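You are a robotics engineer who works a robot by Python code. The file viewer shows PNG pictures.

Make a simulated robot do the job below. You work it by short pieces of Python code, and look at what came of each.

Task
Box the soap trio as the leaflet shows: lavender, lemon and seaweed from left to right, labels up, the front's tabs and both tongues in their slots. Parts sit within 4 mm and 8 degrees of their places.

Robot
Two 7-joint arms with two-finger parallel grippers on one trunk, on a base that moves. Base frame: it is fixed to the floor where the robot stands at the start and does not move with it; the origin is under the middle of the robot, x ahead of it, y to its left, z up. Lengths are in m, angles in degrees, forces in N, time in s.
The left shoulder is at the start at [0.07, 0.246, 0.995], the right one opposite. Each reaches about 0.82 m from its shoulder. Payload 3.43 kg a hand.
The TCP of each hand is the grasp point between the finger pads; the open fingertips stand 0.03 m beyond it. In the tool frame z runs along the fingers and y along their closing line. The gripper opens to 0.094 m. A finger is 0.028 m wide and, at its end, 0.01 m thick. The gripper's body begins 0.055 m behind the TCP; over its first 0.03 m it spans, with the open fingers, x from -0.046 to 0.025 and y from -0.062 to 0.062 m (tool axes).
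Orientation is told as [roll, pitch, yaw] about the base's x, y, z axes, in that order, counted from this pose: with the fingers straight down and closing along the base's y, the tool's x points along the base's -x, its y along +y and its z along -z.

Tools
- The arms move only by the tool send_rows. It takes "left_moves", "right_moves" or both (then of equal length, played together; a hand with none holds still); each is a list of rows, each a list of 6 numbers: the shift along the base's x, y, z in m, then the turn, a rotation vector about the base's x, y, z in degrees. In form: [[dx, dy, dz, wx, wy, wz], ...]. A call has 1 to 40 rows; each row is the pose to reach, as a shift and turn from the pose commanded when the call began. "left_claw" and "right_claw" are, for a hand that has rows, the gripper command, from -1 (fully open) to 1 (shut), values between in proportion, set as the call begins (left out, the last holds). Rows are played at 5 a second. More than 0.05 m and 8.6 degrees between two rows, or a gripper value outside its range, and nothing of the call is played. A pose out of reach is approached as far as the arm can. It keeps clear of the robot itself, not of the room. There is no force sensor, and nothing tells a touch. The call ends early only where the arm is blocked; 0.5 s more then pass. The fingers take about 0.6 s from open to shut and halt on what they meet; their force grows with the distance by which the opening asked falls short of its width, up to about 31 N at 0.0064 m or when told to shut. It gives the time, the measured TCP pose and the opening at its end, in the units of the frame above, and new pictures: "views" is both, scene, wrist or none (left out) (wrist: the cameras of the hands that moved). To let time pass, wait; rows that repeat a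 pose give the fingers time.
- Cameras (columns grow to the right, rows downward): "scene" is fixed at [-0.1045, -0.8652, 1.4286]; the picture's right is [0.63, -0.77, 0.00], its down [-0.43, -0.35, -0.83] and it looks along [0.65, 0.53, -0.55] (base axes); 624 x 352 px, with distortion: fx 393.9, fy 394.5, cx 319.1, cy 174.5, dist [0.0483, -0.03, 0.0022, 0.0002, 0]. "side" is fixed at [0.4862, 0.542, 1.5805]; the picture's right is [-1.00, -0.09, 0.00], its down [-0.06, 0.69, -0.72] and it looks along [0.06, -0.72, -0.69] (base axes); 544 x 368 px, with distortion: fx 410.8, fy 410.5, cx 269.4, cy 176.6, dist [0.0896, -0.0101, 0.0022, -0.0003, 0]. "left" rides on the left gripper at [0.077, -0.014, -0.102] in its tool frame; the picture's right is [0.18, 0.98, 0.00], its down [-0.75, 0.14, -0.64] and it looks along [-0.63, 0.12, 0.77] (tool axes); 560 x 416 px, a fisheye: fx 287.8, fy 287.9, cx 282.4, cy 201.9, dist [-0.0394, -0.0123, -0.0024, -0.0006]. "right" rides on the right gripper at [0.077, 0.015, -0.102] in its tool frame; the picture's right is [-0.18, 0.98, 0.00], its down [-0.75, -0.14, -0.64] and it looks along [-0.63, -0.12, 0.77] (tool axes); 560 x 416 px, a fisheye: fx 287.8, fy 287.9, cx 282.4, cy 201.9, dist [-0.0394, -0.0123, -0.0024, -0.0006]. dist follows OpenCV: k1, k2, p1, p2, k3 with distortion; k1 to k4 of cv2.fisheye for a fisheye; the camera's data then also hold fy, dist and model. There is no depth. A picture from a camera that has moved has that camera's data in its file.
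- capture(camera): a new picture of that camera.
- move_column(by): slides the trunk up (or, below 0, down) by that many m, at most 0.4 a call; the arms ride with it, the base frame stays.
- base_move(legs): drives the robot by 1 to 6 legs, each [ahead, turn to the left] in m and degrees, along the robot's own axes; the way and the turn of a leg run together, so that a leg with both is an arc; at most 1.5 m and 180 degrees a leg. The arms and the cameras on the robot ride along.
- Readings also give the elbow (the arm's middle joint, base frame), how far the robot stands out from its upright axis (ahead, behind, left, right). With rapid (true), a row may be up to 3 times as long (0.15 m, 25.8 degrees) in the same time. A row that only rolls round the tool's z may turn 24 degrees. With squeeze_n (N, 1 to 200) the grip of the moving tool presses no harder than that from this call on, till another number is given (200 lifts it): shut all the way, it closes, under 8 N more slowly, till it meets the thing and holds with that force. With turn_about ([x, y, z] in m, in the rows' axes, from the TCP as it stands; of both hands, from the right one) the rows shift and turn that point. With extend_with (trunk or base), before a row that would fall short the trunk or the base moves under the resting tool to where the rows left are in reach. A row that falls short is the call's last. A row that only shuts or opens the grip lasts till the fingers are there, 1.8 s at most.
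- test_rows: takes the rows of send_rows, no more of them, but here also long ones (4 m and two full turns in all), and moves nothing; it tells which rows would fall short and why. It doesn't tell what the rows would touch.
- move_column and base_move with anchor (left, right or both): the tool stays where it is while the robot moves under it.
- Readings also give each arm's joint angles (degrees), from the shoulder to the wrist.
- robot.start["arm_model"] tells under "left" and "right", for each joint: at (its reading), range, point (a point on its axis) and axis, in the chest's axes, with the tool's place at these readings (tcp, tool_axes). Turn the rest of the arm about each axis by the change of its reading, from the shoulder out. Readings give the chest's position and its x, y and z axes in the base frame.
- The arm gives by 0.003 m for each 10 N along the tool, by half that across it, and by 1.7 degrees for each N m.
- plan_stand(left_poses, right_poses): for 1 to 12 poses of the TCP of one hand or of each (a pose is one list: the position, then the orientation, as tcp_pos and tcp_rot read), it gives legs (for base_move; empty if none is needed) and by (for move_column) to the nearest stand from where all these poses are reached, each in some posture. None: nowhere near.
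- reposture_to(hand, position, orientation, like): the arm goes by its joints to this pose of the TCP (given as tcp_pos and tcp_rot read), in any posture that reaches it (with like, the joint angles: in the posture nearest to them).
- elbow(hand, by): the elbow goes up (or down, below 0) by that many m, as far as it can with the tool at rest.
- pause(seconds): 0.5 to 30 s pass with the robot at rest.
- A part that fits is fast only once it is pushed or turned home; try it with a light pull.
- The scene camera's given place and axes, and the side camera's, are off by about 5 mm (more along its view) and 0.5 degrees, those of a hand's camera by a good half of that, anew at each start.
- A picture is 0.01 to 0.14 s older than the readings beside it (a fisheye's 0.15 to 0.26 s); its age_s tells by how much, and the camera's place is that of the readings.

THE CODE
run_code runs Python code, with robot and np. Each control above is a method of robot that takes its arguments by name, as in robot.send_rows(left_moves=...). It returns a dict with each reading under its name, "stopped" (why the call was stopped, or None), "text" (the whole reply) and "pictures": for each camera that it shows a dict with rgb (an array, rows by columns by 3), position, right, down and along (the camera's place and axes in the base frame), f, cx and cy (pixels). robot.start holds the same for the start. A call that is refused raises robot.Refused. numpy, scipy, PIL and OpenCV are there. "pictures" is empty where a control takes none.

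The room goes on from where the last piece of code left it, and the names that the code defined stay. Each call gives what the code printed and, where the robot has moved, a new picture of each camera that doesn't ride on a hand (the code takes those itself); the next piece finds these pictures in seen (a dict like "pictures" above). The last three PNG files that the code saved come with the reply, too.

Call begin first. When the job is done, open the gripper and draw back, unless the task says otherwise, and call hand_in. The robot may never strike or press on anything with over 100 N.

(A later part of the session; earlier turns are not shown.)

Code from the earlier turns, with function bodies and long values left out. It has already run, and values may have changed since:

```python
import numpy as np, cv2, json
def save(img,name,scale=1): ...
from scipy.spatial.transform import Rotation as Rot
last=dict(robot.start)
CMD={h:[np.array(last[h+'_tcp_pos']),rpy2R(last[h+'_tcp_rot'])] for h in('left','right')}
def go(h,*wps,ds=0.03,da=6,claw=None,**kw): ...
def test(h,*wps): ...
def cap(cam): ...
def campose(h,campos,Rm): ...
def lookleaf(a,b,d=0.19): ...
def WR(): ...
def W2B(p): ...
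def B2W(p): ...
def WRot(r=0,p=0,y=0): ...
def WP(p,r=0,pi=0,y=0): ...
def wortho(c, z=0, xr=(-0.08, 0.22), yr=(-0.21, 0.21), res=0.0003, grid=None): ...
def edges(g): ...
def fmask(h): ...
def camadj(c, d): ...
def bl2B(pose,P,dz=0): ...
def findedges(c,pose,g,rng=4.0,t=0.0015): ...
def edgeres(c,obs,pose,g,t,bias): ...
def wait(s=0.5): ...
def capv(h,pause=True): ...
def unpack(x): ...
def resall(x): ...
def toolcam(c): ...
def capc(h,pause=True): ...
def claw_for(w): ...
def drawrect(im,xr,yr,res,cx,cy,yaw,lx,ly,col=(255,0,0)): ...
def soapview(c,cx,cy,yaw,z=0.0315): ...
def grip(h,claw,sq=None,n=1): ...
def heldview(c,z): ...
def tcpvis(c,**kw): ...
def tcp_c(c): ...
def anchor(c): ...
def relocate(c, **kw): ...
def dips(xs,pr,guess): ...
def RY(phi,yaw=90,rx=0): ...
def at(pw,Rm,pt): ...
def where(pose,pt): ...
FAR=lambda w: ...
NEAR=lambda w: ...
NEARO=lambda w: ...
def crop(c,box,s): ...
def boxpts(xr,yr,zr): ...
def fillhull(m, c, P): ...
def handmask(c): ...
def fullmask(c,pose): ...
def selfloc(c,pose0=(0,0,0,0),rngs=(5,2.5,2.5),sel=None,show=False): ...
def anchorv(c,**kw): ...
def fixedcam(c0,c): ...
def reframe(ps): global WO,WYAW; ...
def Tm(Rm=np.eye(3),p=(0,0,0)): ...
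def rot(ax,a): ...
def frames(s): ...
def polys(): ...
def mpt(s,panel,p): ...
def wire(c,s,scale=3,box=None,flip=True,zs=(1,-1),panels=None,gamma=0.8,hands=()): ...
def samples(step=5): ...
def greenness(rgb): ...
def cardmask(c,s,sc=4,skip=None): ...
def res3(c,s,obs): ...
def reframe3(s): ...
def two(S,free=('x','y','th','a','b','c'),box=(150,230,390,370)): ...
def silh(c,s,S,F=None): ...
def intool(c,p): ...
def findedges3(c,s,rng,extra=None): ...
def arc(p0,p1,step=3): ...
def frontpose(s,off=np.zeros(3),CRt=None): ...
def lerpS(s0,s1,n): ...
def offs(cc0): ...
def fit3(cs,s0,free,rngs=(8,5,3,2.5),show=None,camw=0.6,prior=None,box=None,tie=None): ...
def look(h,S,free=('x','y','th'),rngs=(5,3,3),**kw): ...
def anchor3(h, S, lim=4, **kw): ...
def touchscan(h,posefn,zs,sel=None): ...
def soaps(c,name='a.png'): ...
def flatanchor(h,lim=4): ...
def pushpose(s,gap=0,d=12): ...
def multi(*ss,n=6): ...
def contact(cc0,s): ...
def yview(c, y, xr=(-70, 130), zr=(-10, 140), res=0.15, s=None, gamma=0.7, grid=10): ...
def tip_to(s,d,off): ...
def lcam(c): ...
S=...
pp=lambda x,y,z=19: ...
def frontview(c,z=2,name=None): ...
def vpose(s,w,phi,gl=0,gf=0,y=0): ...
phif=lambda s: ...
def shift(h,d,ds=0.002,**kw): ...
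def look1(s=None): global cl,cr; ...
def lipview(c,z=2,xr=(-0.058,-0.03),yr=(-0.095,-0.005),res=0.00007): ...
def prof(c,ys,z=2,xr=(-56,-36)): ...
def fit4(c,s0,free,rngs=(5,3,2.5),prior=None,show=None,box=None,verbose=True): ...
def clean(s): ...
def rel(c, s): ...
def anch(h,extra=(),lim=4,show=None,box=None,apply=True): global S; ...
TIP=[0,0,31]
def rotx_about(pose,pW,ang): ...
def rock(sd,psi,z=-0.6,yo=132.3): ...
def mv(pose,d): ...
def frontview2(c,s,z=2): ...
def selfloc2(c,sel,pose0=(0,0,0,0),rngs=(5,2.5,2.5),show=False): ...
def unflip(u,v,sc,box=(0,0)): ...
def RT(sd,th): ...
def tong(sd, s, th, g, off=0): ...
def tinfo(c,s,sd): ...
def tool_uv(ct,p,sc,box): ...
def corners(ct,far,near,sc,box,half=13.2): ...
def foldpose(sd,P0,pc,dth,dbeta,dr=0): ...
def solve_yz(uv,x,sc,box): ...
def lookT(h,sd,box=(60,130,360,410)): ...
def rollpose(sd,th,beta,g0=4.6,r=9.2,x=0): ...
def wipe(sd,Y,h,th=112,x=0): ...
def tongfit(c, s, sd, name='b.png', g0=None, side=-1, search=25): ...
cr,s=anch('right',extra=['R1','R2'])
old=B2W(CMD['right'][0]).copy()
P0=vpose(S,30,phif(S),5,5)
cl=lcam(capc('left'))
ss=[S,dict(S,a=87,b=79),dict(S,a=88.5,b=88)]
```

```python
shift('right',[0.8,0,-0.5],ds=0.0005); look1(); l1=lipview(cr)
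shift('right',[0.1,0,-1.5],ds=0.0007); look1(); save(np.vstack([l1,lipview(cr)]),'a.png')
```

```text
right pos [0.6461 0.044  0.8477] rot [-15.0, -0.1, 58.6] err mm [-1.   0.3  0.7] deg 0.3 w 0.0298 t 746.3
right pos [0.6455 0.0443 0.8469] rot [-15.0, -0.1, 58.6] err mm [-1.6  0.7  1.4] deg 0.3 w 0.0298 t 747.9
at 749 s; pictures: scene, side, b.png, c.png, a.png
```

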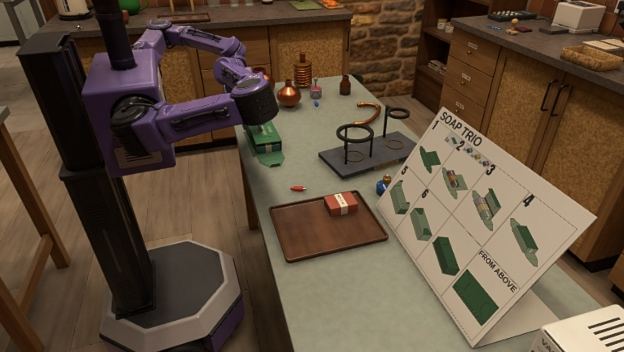

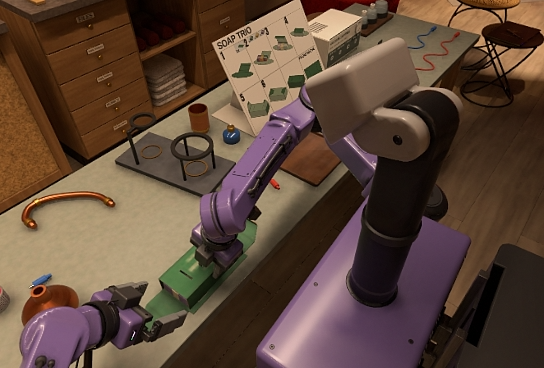

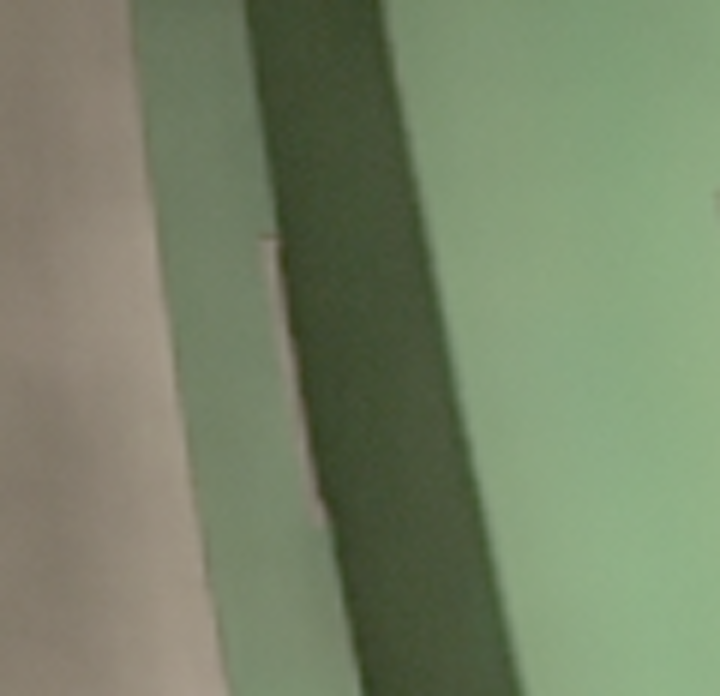

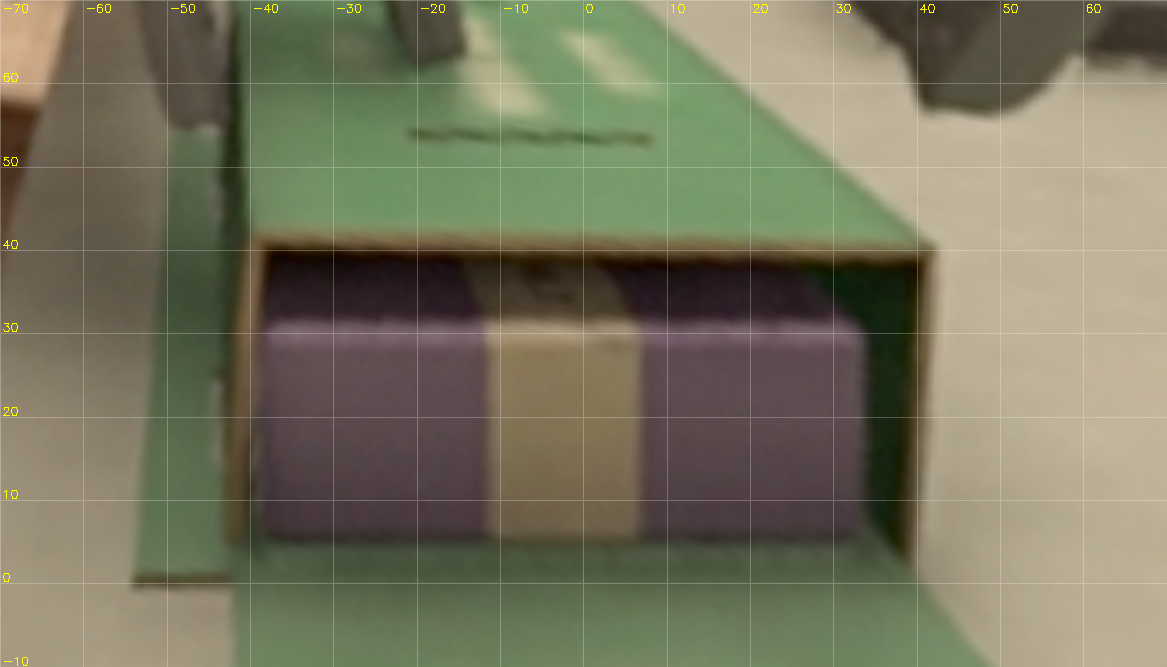

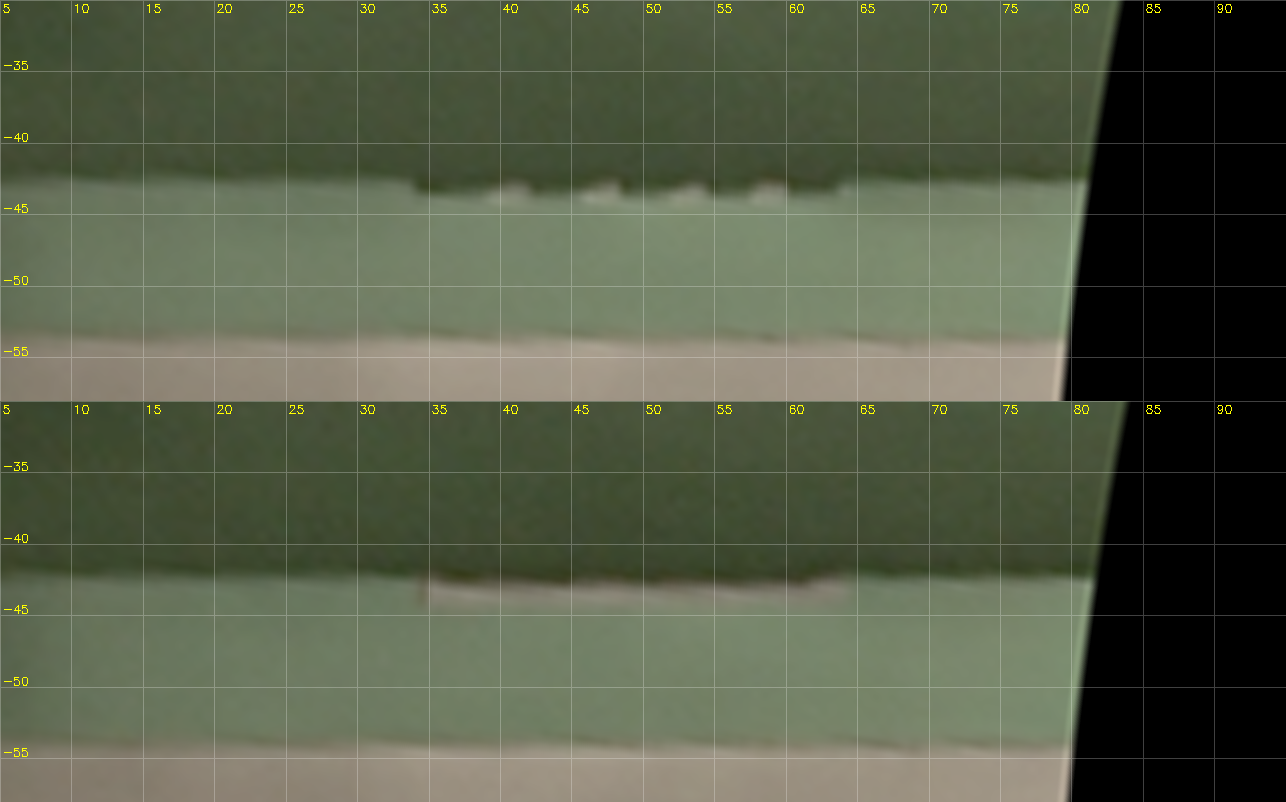

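```python
shift('right',[-0.7,0,-0.7],ds=0.0005); shift('right',[-1.0,0,-1.2],ds=0.0007); shift('right',[-0.8,0,-2.0],ds=0.0008)
look1(); i1=yview(cl,86.74,(-70,70),(-10,60),0.12); l1=lipview(cr)
shift('right',[-1,0,8],ds=0.0015); shift('right',[-5,0,20],ds=0.006); wait(2)
cl=lcam(capc('left')); i2=yview(cl,86.74,(-70,70),(-10,60),0.12); cr=capc('right')
save(np.vstack([i1,i2]),'c.png'); save(np.vstack([l1,lipview(cr)]),'a.png')
```

```text
right pos [0.6452 0.0448 0.8458] rot [-15.1, -0.1, 58.6] err mm [-1.3  0.8  1. ] deg 0.3 w 0.0298 t 749.5
right pos [0.645  0.0449 0.8455] rot [-15.2, 0.0, 58.4] err mm [-0.7  0.4  1.9] deg 0.2 w 0.0307 t 750.2
right pos [0.6468 0.0442 0.8446] rot [-15.5, -0.1, 58.4] err mm [ 1.8 -0.7  3. ] deg 0.5 w 0.0306 t 751.2
right pos [0.644  0.0455 0.849 ] rot [-14.9, -0.2, 58.4] err mm [-0.2  0.1 -0.6] deg 0.2 w 0.0302 t 753.5
right pos [0.6399 0.0476 0.8694] rot [-14.9, -0.2, 58.4] err mm [-0.  -0.5 -0.2] deg 0.2 w 0.0302 t 754.8
at 758 s; pictures: scene, side, b.png, c.png, a.png
```

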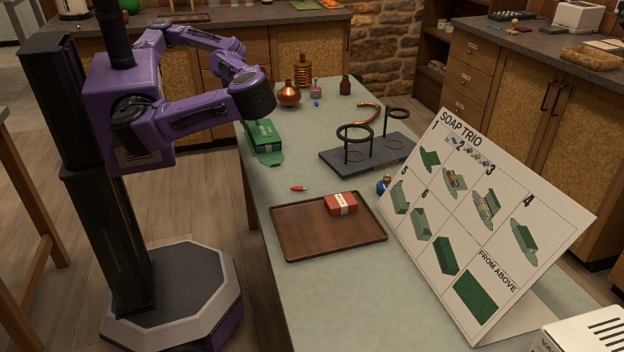

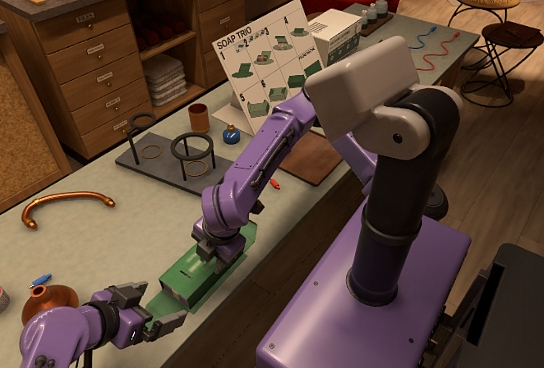

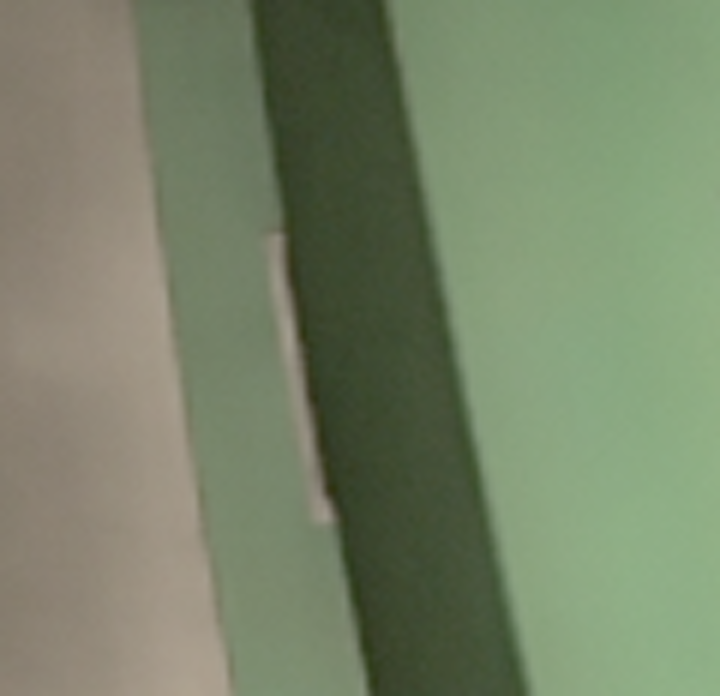

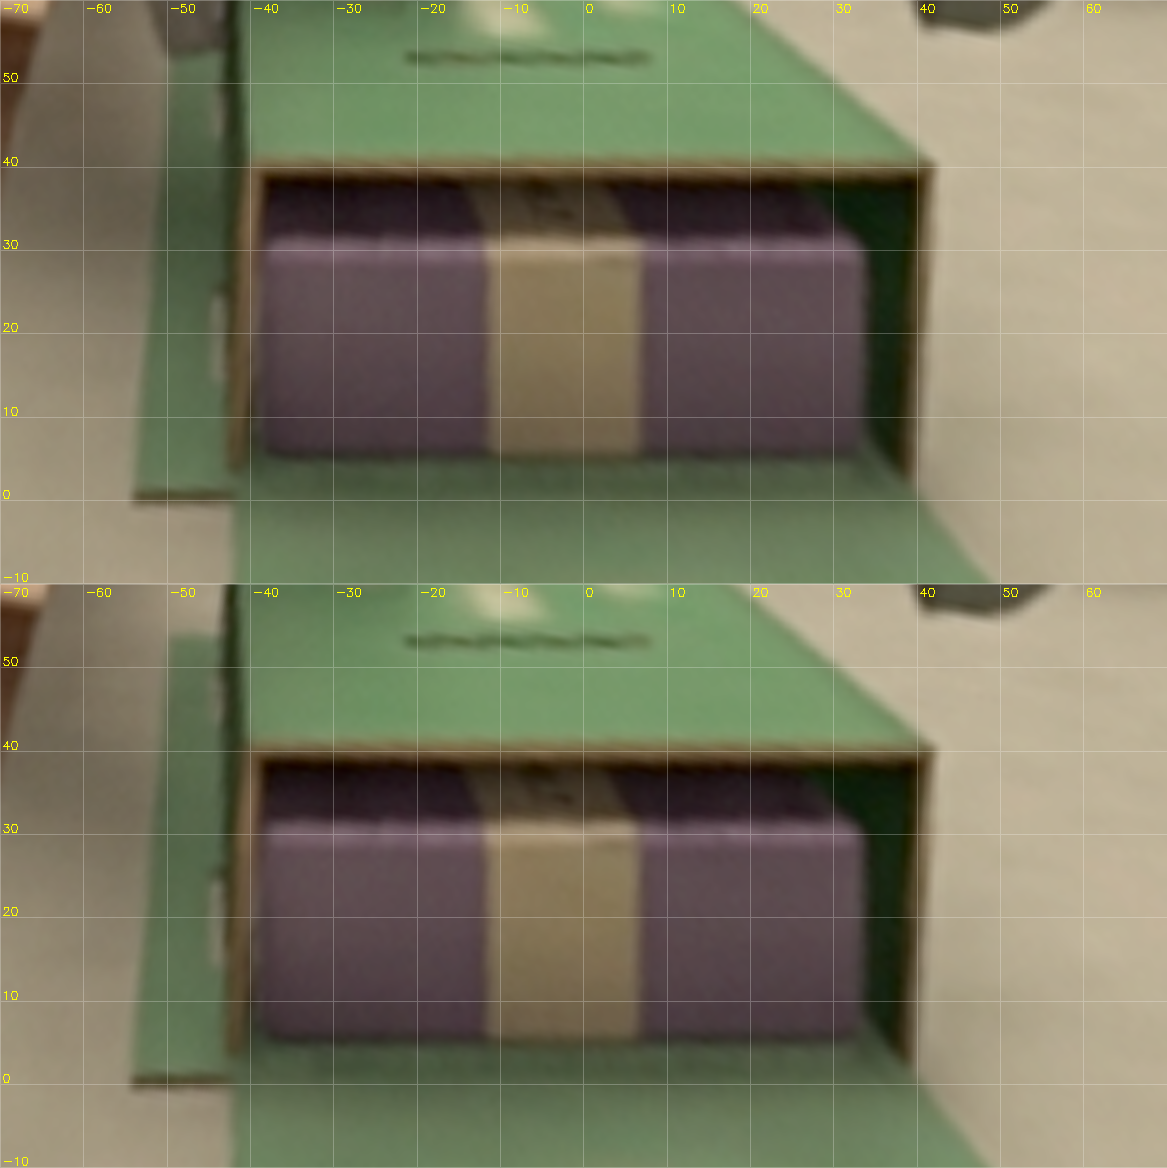

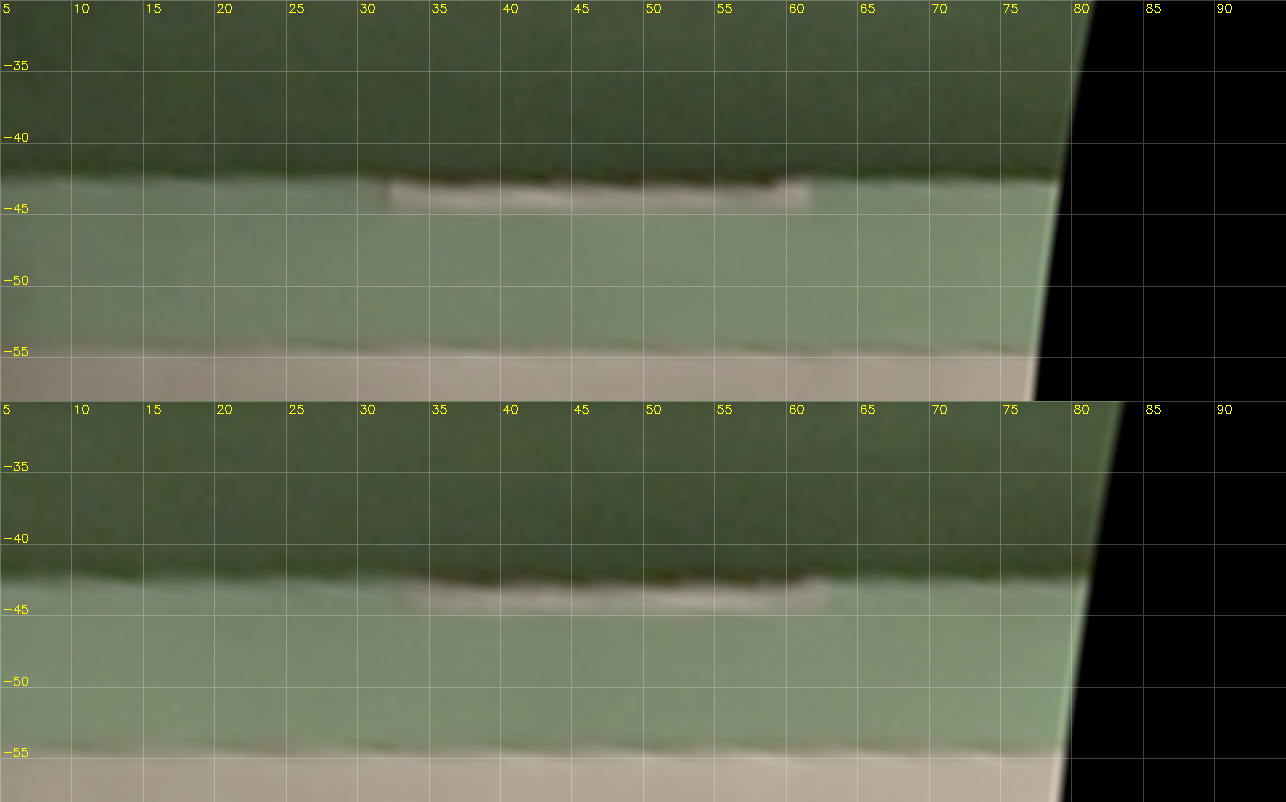

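```python
def vback(s,w,phi,gl=0,gb=0,y=0):
    F=frames(s); Rm=RY(phi); Rw=WR().T@Rm
    n1=-F['lid'][:3,2]; p1=F['lid'][:3,3]+n1*(1+gl); n2=-F['back'][:3,2]; p2=F['back'][:3,3]+n2*(1+gb)
    A=np.array([n1,n2,[0,1,0]]); b=np.array([n1@(p1-Rw@np.array(NEAR(w))),n2@(p2-Rw@np.array(FAR(w))),y])
    return (W2B(np.linalg.solve(A,b)/1e3),Rm)
S.update(a=86,b=94,c=86,x=-1.0)
go('right',vback(S,70,7,25,6),claw=claw_for(0.070),ds=0.015,da=5)
go('right',vback(S,70,7,3,4),ds=0.006)
cr=capc('right'); cl=lcam(capc('left'))
save(wire(cr,S,2),'a.png'); save(yview(cl,86.74,(-70,70),(-10,80),0.12),'b.png'); save(yview(cl,14,(-70,70),(10,70),0.12),'c.png')
```

```text
right pos [0.6906 0.0165 0.8729] rot [6.9, -0.4, 58.6] err mm [-1.9  0.9  1.1] deg 0.5 w 0.0699 t 759.3
right pos [0.688  0.0183 0.8516] rot [6.9, -0.3, 58.6] err mm [-1.5  0.8  1.8] deg 0.4 w 0.0699 t 760.4
at 761 s; pictures: scene, side, a.png, b.png, c.png
```

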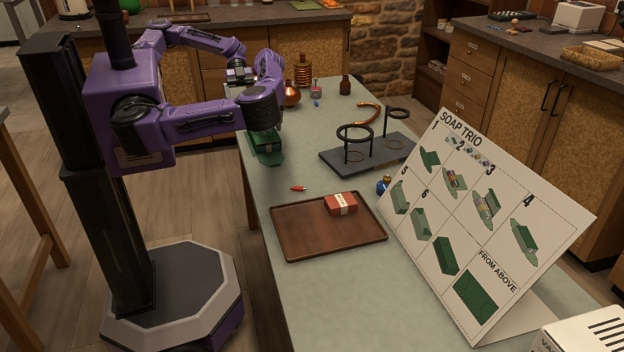

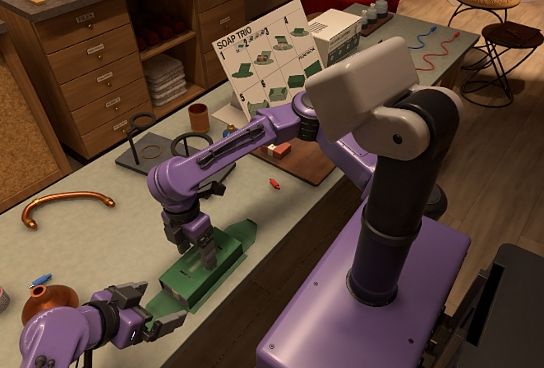

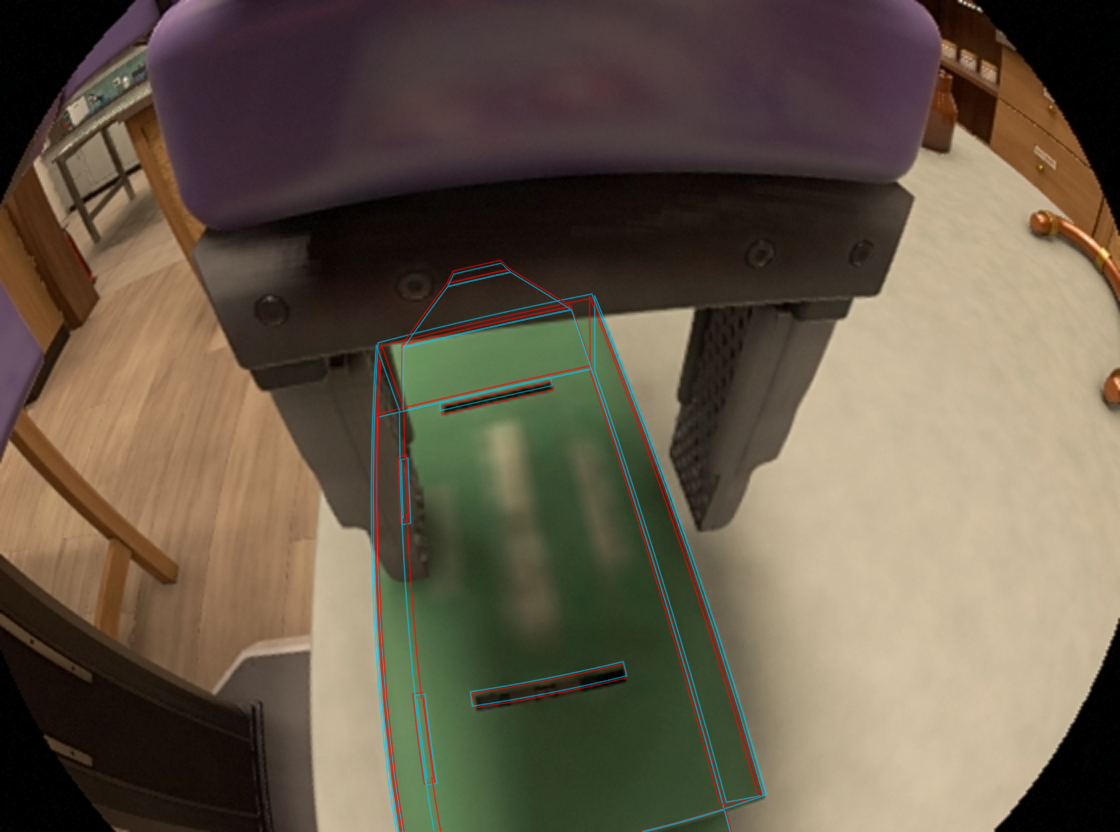

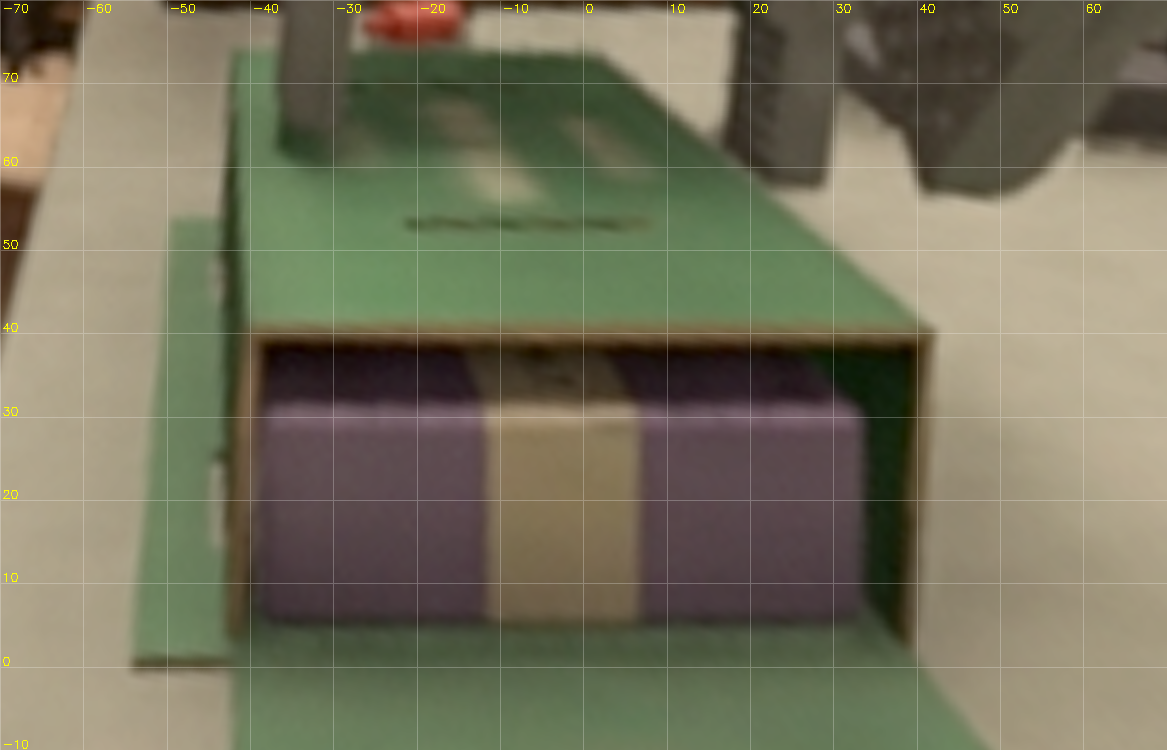

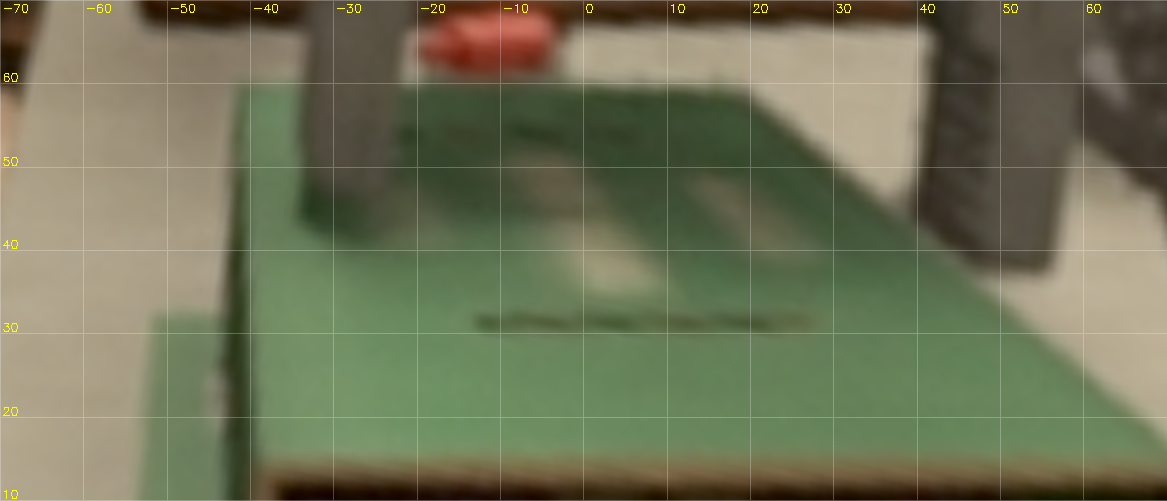

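```python
go('right',vback(S,70,7,0.5,0.5),ds=0.002)
go('right',vback(S,70,7,-2.3,0.5),ds=0.001)
cl=lcam(capc('left')); i1=yview(cl,86.74,(-70,70),(-10,65),0.12)
go('right',vback(S,70,7,-2.3,-3.5),ds=0.0008)
cl=lcam(capc('left')); i2=yview(cl,86.74,(-70,70),(-10,65),0.12)
save(np.vstack([i1,i2]),'c.png')
```

```text
right pos [0.6856 0.0203 0.8476] rot [6.9, -0.2, 58.5] err mm [-0.8  0.9  0.3] deg 0.3 w 0.0699 t 762.4
right pos [0.6856 0.0203 0.8471] rot [7.0, -0.2, 58.5] err mm [-0.6  0.8  2.6] deg 0.3 w 0.07 t 763.1
right pos [0.6823 0.0213 0.8474] rot [7.1, -0.3, 58.5] err mm [-0.5 -0.3  2.9] deg 0.4 w 0.0698 t 764.8
at 765 s; pictures: scene, side, c.png
```

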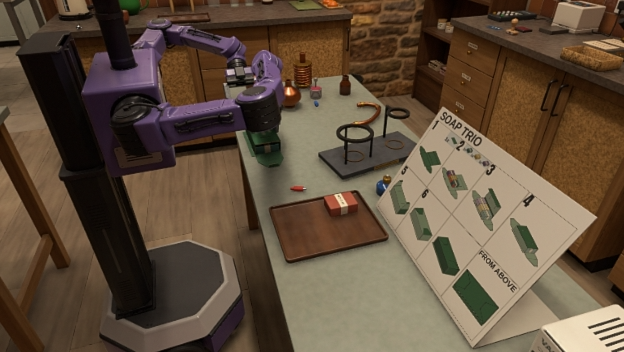

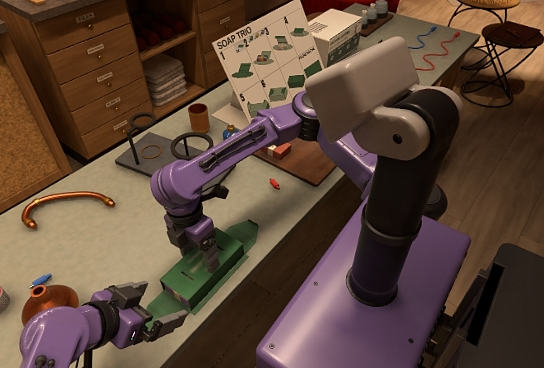

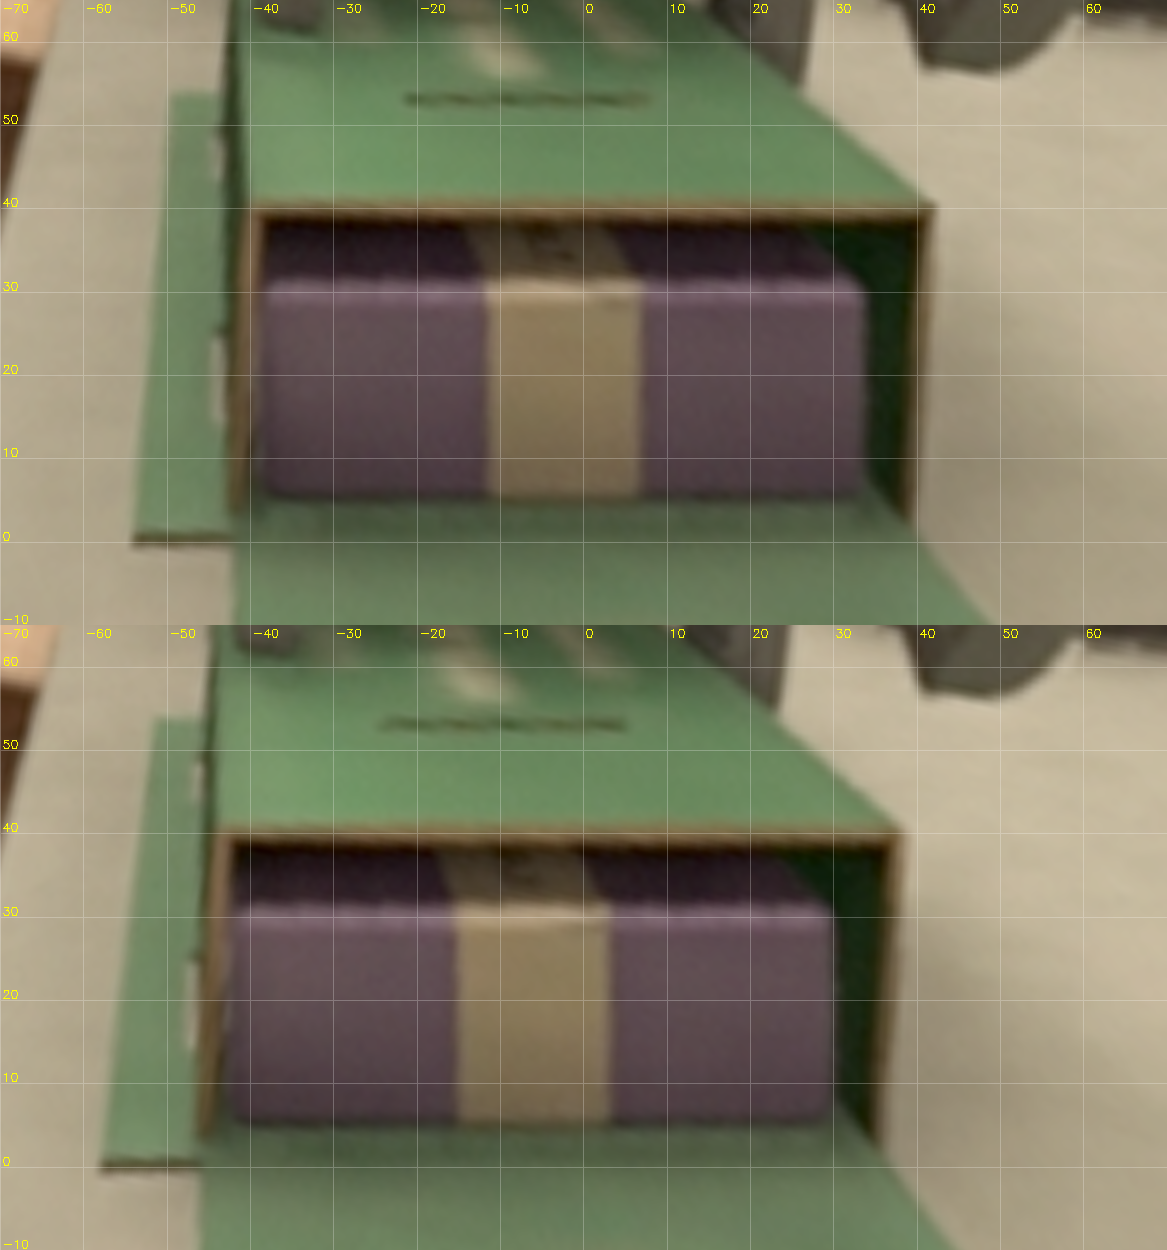

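```python
shift('right',[3,0,14],ds=0.004,claw=-1)
reframe([-4.5,0,0]); S.update(x=0,y=0,th=0,a=86,b=94,c=86)
go('right',at([2.5,0,55],RY(4),TIP),ds=0.006)
cr,s=anch('right',apply=False,show='a.png',box=(120,130,440,416))
cl=lcam(capc('left')); save(yview(cl,14,(-70,70),(10,70),0.12),'b.png'); save(yview(cl,86.74,(-70,70),(-10,65),0.12),'c.png')
```

```text
right pos [0.6839 0.0214 0.859 ] rot [7.1, -0.3, 58.5] err mm [-1.5  1.4  0.5] deg 0.4 w 0.094 t 766.6
frame [0.6716 0.0285 0.7791] -31.65020161627357
right pos [0.6749 0.0257 0.8647] rot [4.2, -0.3, 58.5] err mm [-0.7 -0.4 -0.3] deg 0.4 w 0.094 t 767.5
{'x': (-1.6, 0.0), 'y': (-0.7, 0.2), 'z': (1.6, 0.1), 'th': (-0.2, 0.0)} n 117 med 0.23
anchor shift [ 1.11  0.74 -2.74] read-cmd [-1.9 -0.4 -1.1]
at 769 s; pictures: scene, side, a.png, b.png, c.png
```

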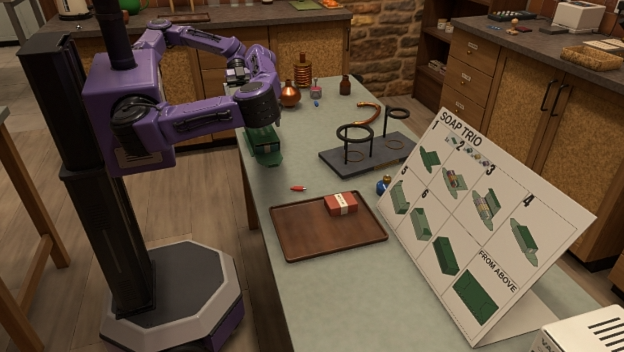

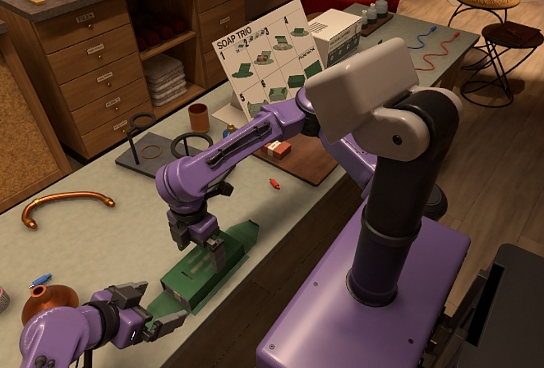

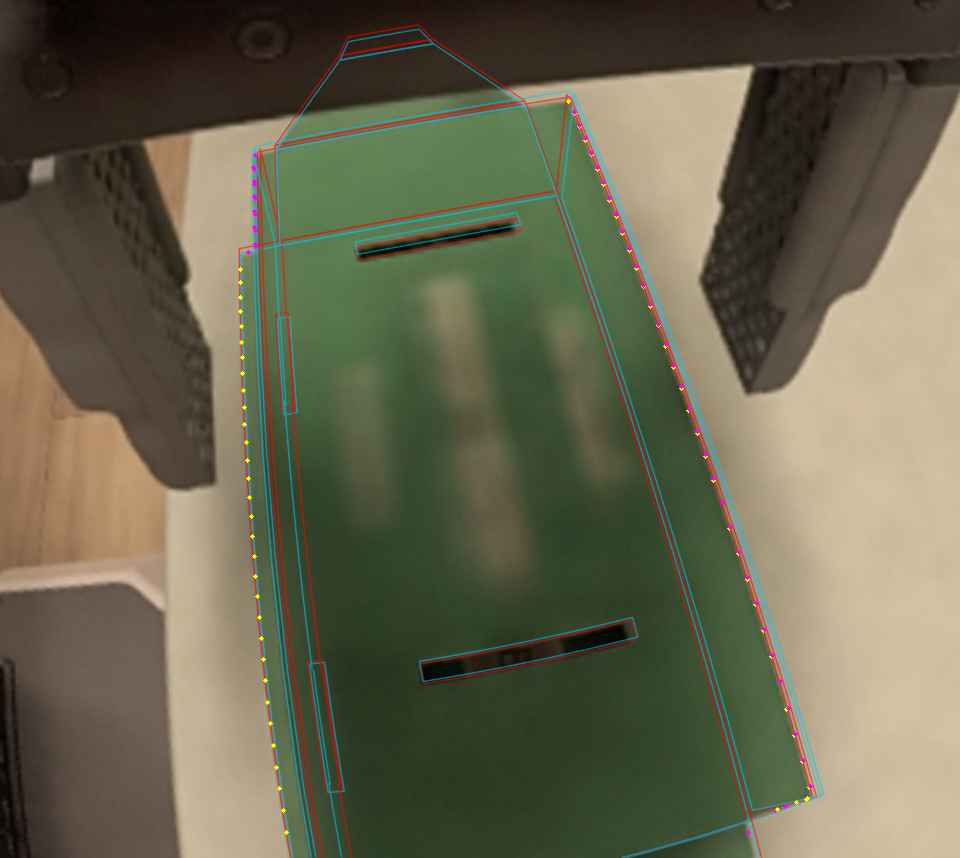

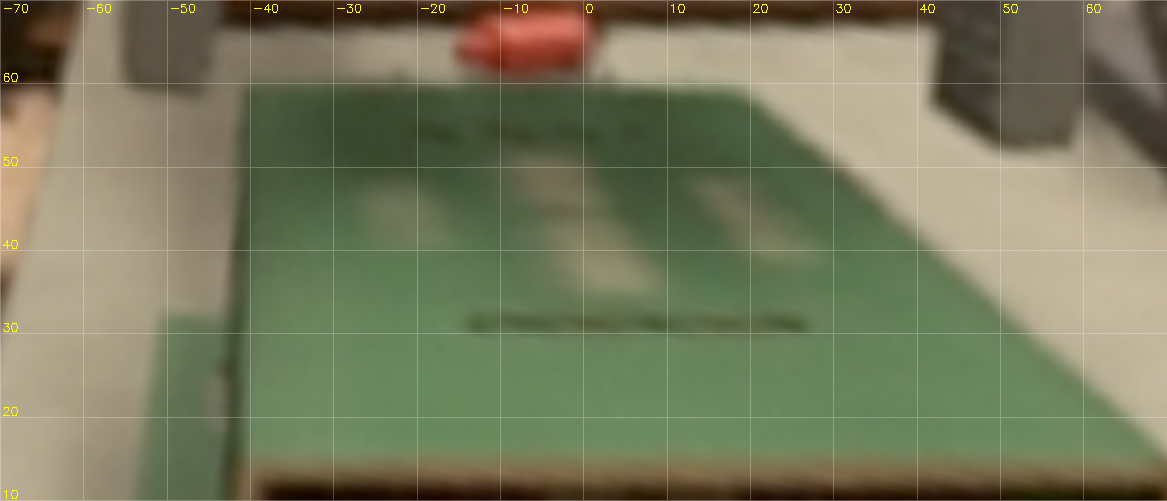

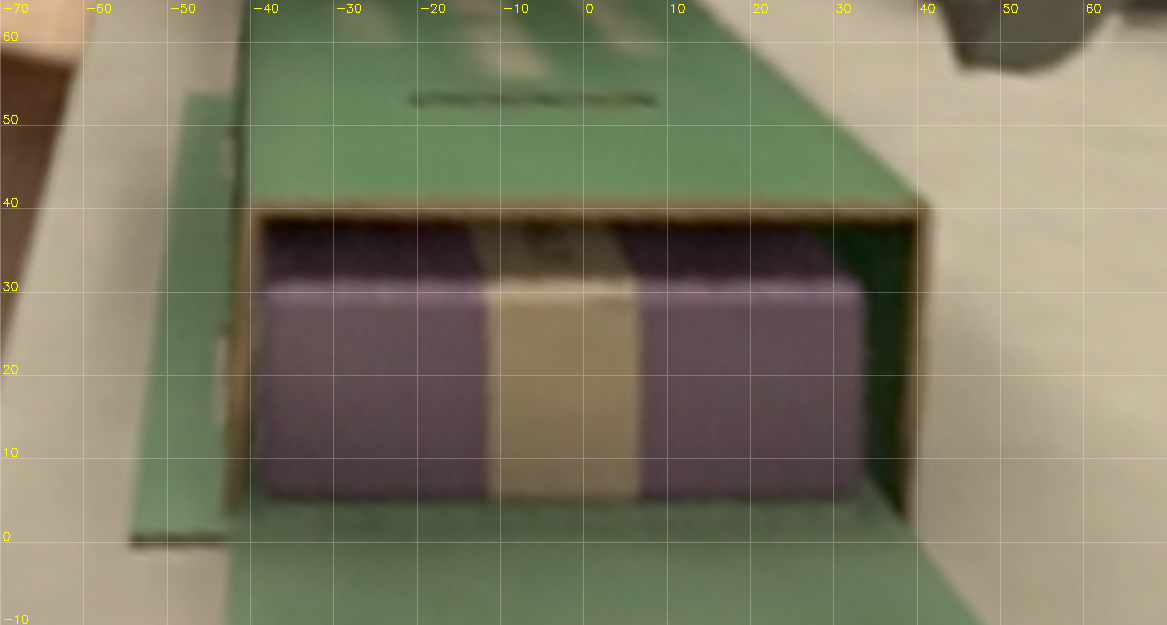

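```python
CMD['right'][0]=CMD['right'][0]+WR()@np.array([1.3,0.5,-1.0])/1e3
go('right',at([2.3,0,40],RY(4),TIP),at([1.4,0,26],RY(4),TIP),ds=0.005)
grip('right',1,9); wait(0.5); print(last['right_width'])
cl=lcam(capc('left')); i1=yview(cl,86.74,(-70,70),(-10,65),0.12)
def roty_about(pose,pW,ang):
    Q=Rot.from_rotvec(WR()[:,1]*np.radians(ang)).as_matrix(); c=W2B(np.array(pW)/1e3)
    return (c+Q@(pose[0]-c),Q@pose[1])
PB=(CMD['right'][0].copy(),CMD['right'][1])
go('right',*[roty_about(PB,[41,0,1],a_) for a_ in(0.7,1.4,2,2.7,3.4,4)],ds=0.003)
cl=lcam(capc('left')); i2=yview(cl,86.74,(-70,70),(-10,65),0.12)
save(np.vstack([i1,i2]),'c.png')
```

```text
right pos [0.6726 0.0275 0.8364] rot [3.8, -0.2, 58.4] err mm [-2.1  0.9  0.4] deg 0.3 w 0.094 t 770.1
right pos [0.6724 0.0273 0.8364] rot [3.8, -0.2, 58.4] err mm [-2.3  0.7  0.4] deg 0.3 w 0.0831 t 771.9
0.0831
right pos [0.6742 0.0258 0.8392] rot [8.2, -0.3, 58.5] err mm [-3.8  1.3  0.7] deg 0.4 w 0.0831 t 774.7
at 775 s; pictures: scene, side, c.png
```

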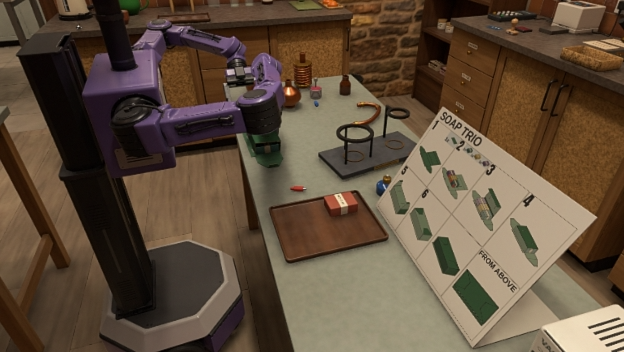

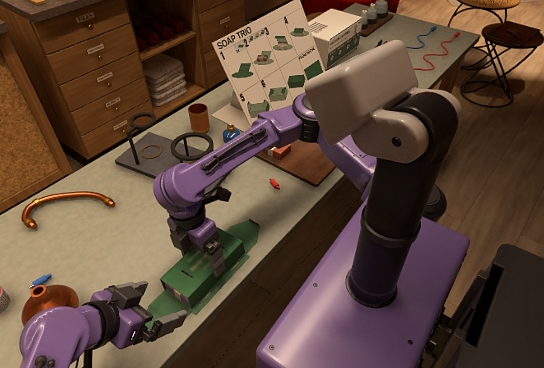

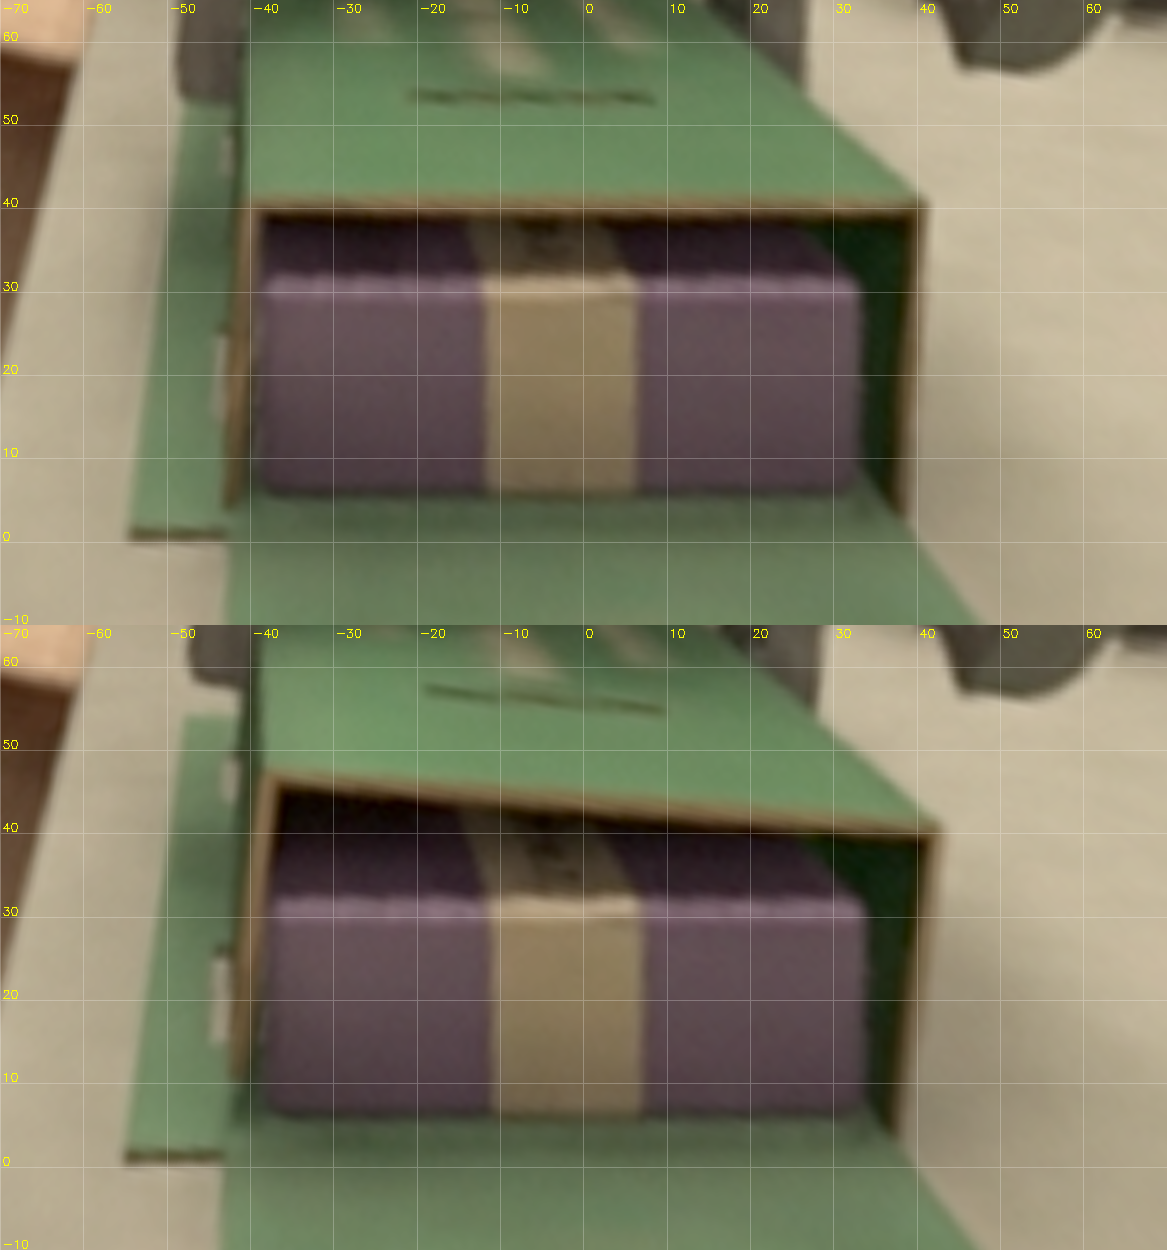

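```python
go('right',roty_about(PB,[41,0,1],2.5),ds=0.002,verbose=False)
grip('right',claw_for(0.0885),25); wait(0.5); print(last['right_width'])
cl=lcam(capc('left')); i1=yview(cl,86.74,(-70,70),(-10,75),0.14)
grip('right',1,6); wait(0.5); print(last['right_width'])
cl=lcam(capc('left')); i2=yview(cl,86.74,(-70,70),(-10,75),0.14)
save(np.vstack([i1,i2]),'c.png')
```

```text
right pos [0.6731 0.0262 0.8386] rot [6.2, -0.1, 58.7] err mm [-3.7  0.9  1. ] deg 0.5 w 0.0884 t 776.2
0.0881
right pos [0.6732 0.0261 0.8384] rot [6.3, -0.1, 58.7] err mm [-3.6  0.8  0.8] deg 0.4 w 0.0845 t 778.0
0.0845
at 779 s; pictures: scene, side, c.png
```

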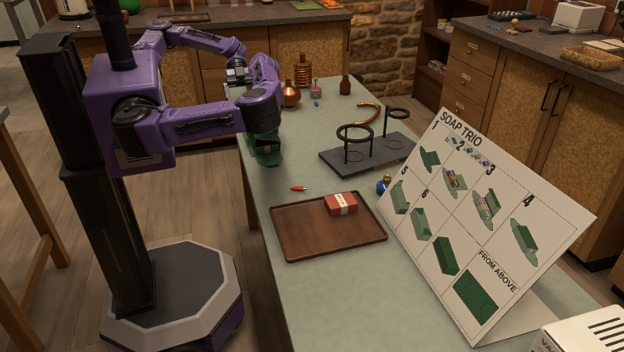

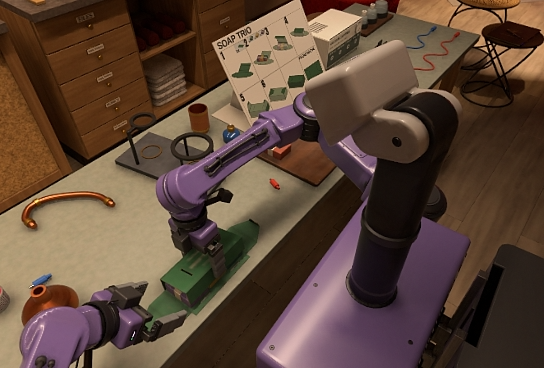

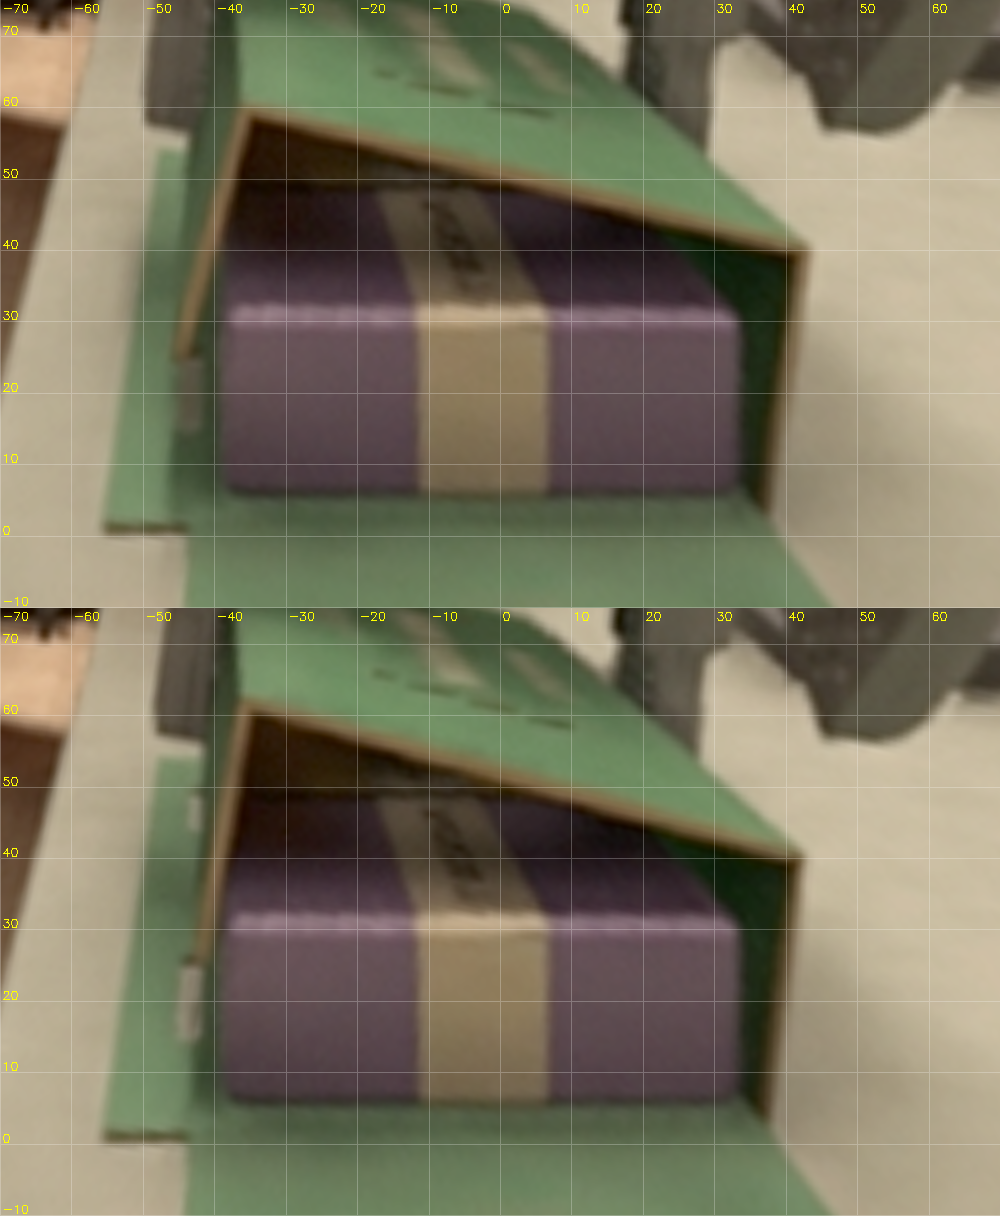

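```python
PB=(CMD['right'][0].copy(),CMD['right'][1])
p1=where(PB,[0,-41.2,0]); p2=where(PB,[0,-41.2,31]); HA=p1+(p2-p1)*(1-p1[2])/(p2[2]-p1[2]); print(HA)
go('right',*[roty_about(PB,HA,-a_) for a_ in np.linspace(0,6.5,6)[1:]],ds=0.003)
cl=lcam(capc('left')); i1=yview(cl,86.74,(-70,70),(-10,65),0.12)
go('right',*[roty_about(PB,HA,-a_) for a_ in np.linspace(6.5,11,6)[1:]],ds=0.003)
cl=lcam(capc('left')); i2=yview(cl,86.74,(-70,70),(-10,65),0.12)
save(np.vstack([i1,i2]),'c.png')
```

```text
[40.9522  0.      1.    ]
right pos [0.6683 0.0284 0.8365] rot [0.0, -0.2, 58.6] err mm [-3.1 -0.2  3.2] deg 0.3 w 0.0845 t 780.4
right pos [0.6658 0.0299 0.831 ] rot [-4.8, -0.3, 58.6] err mm [-2.2 -0.9  1.1] deg 0.5 w 0.0846 t 782.2
at 783 s; pictures: scene, side, c.png
```

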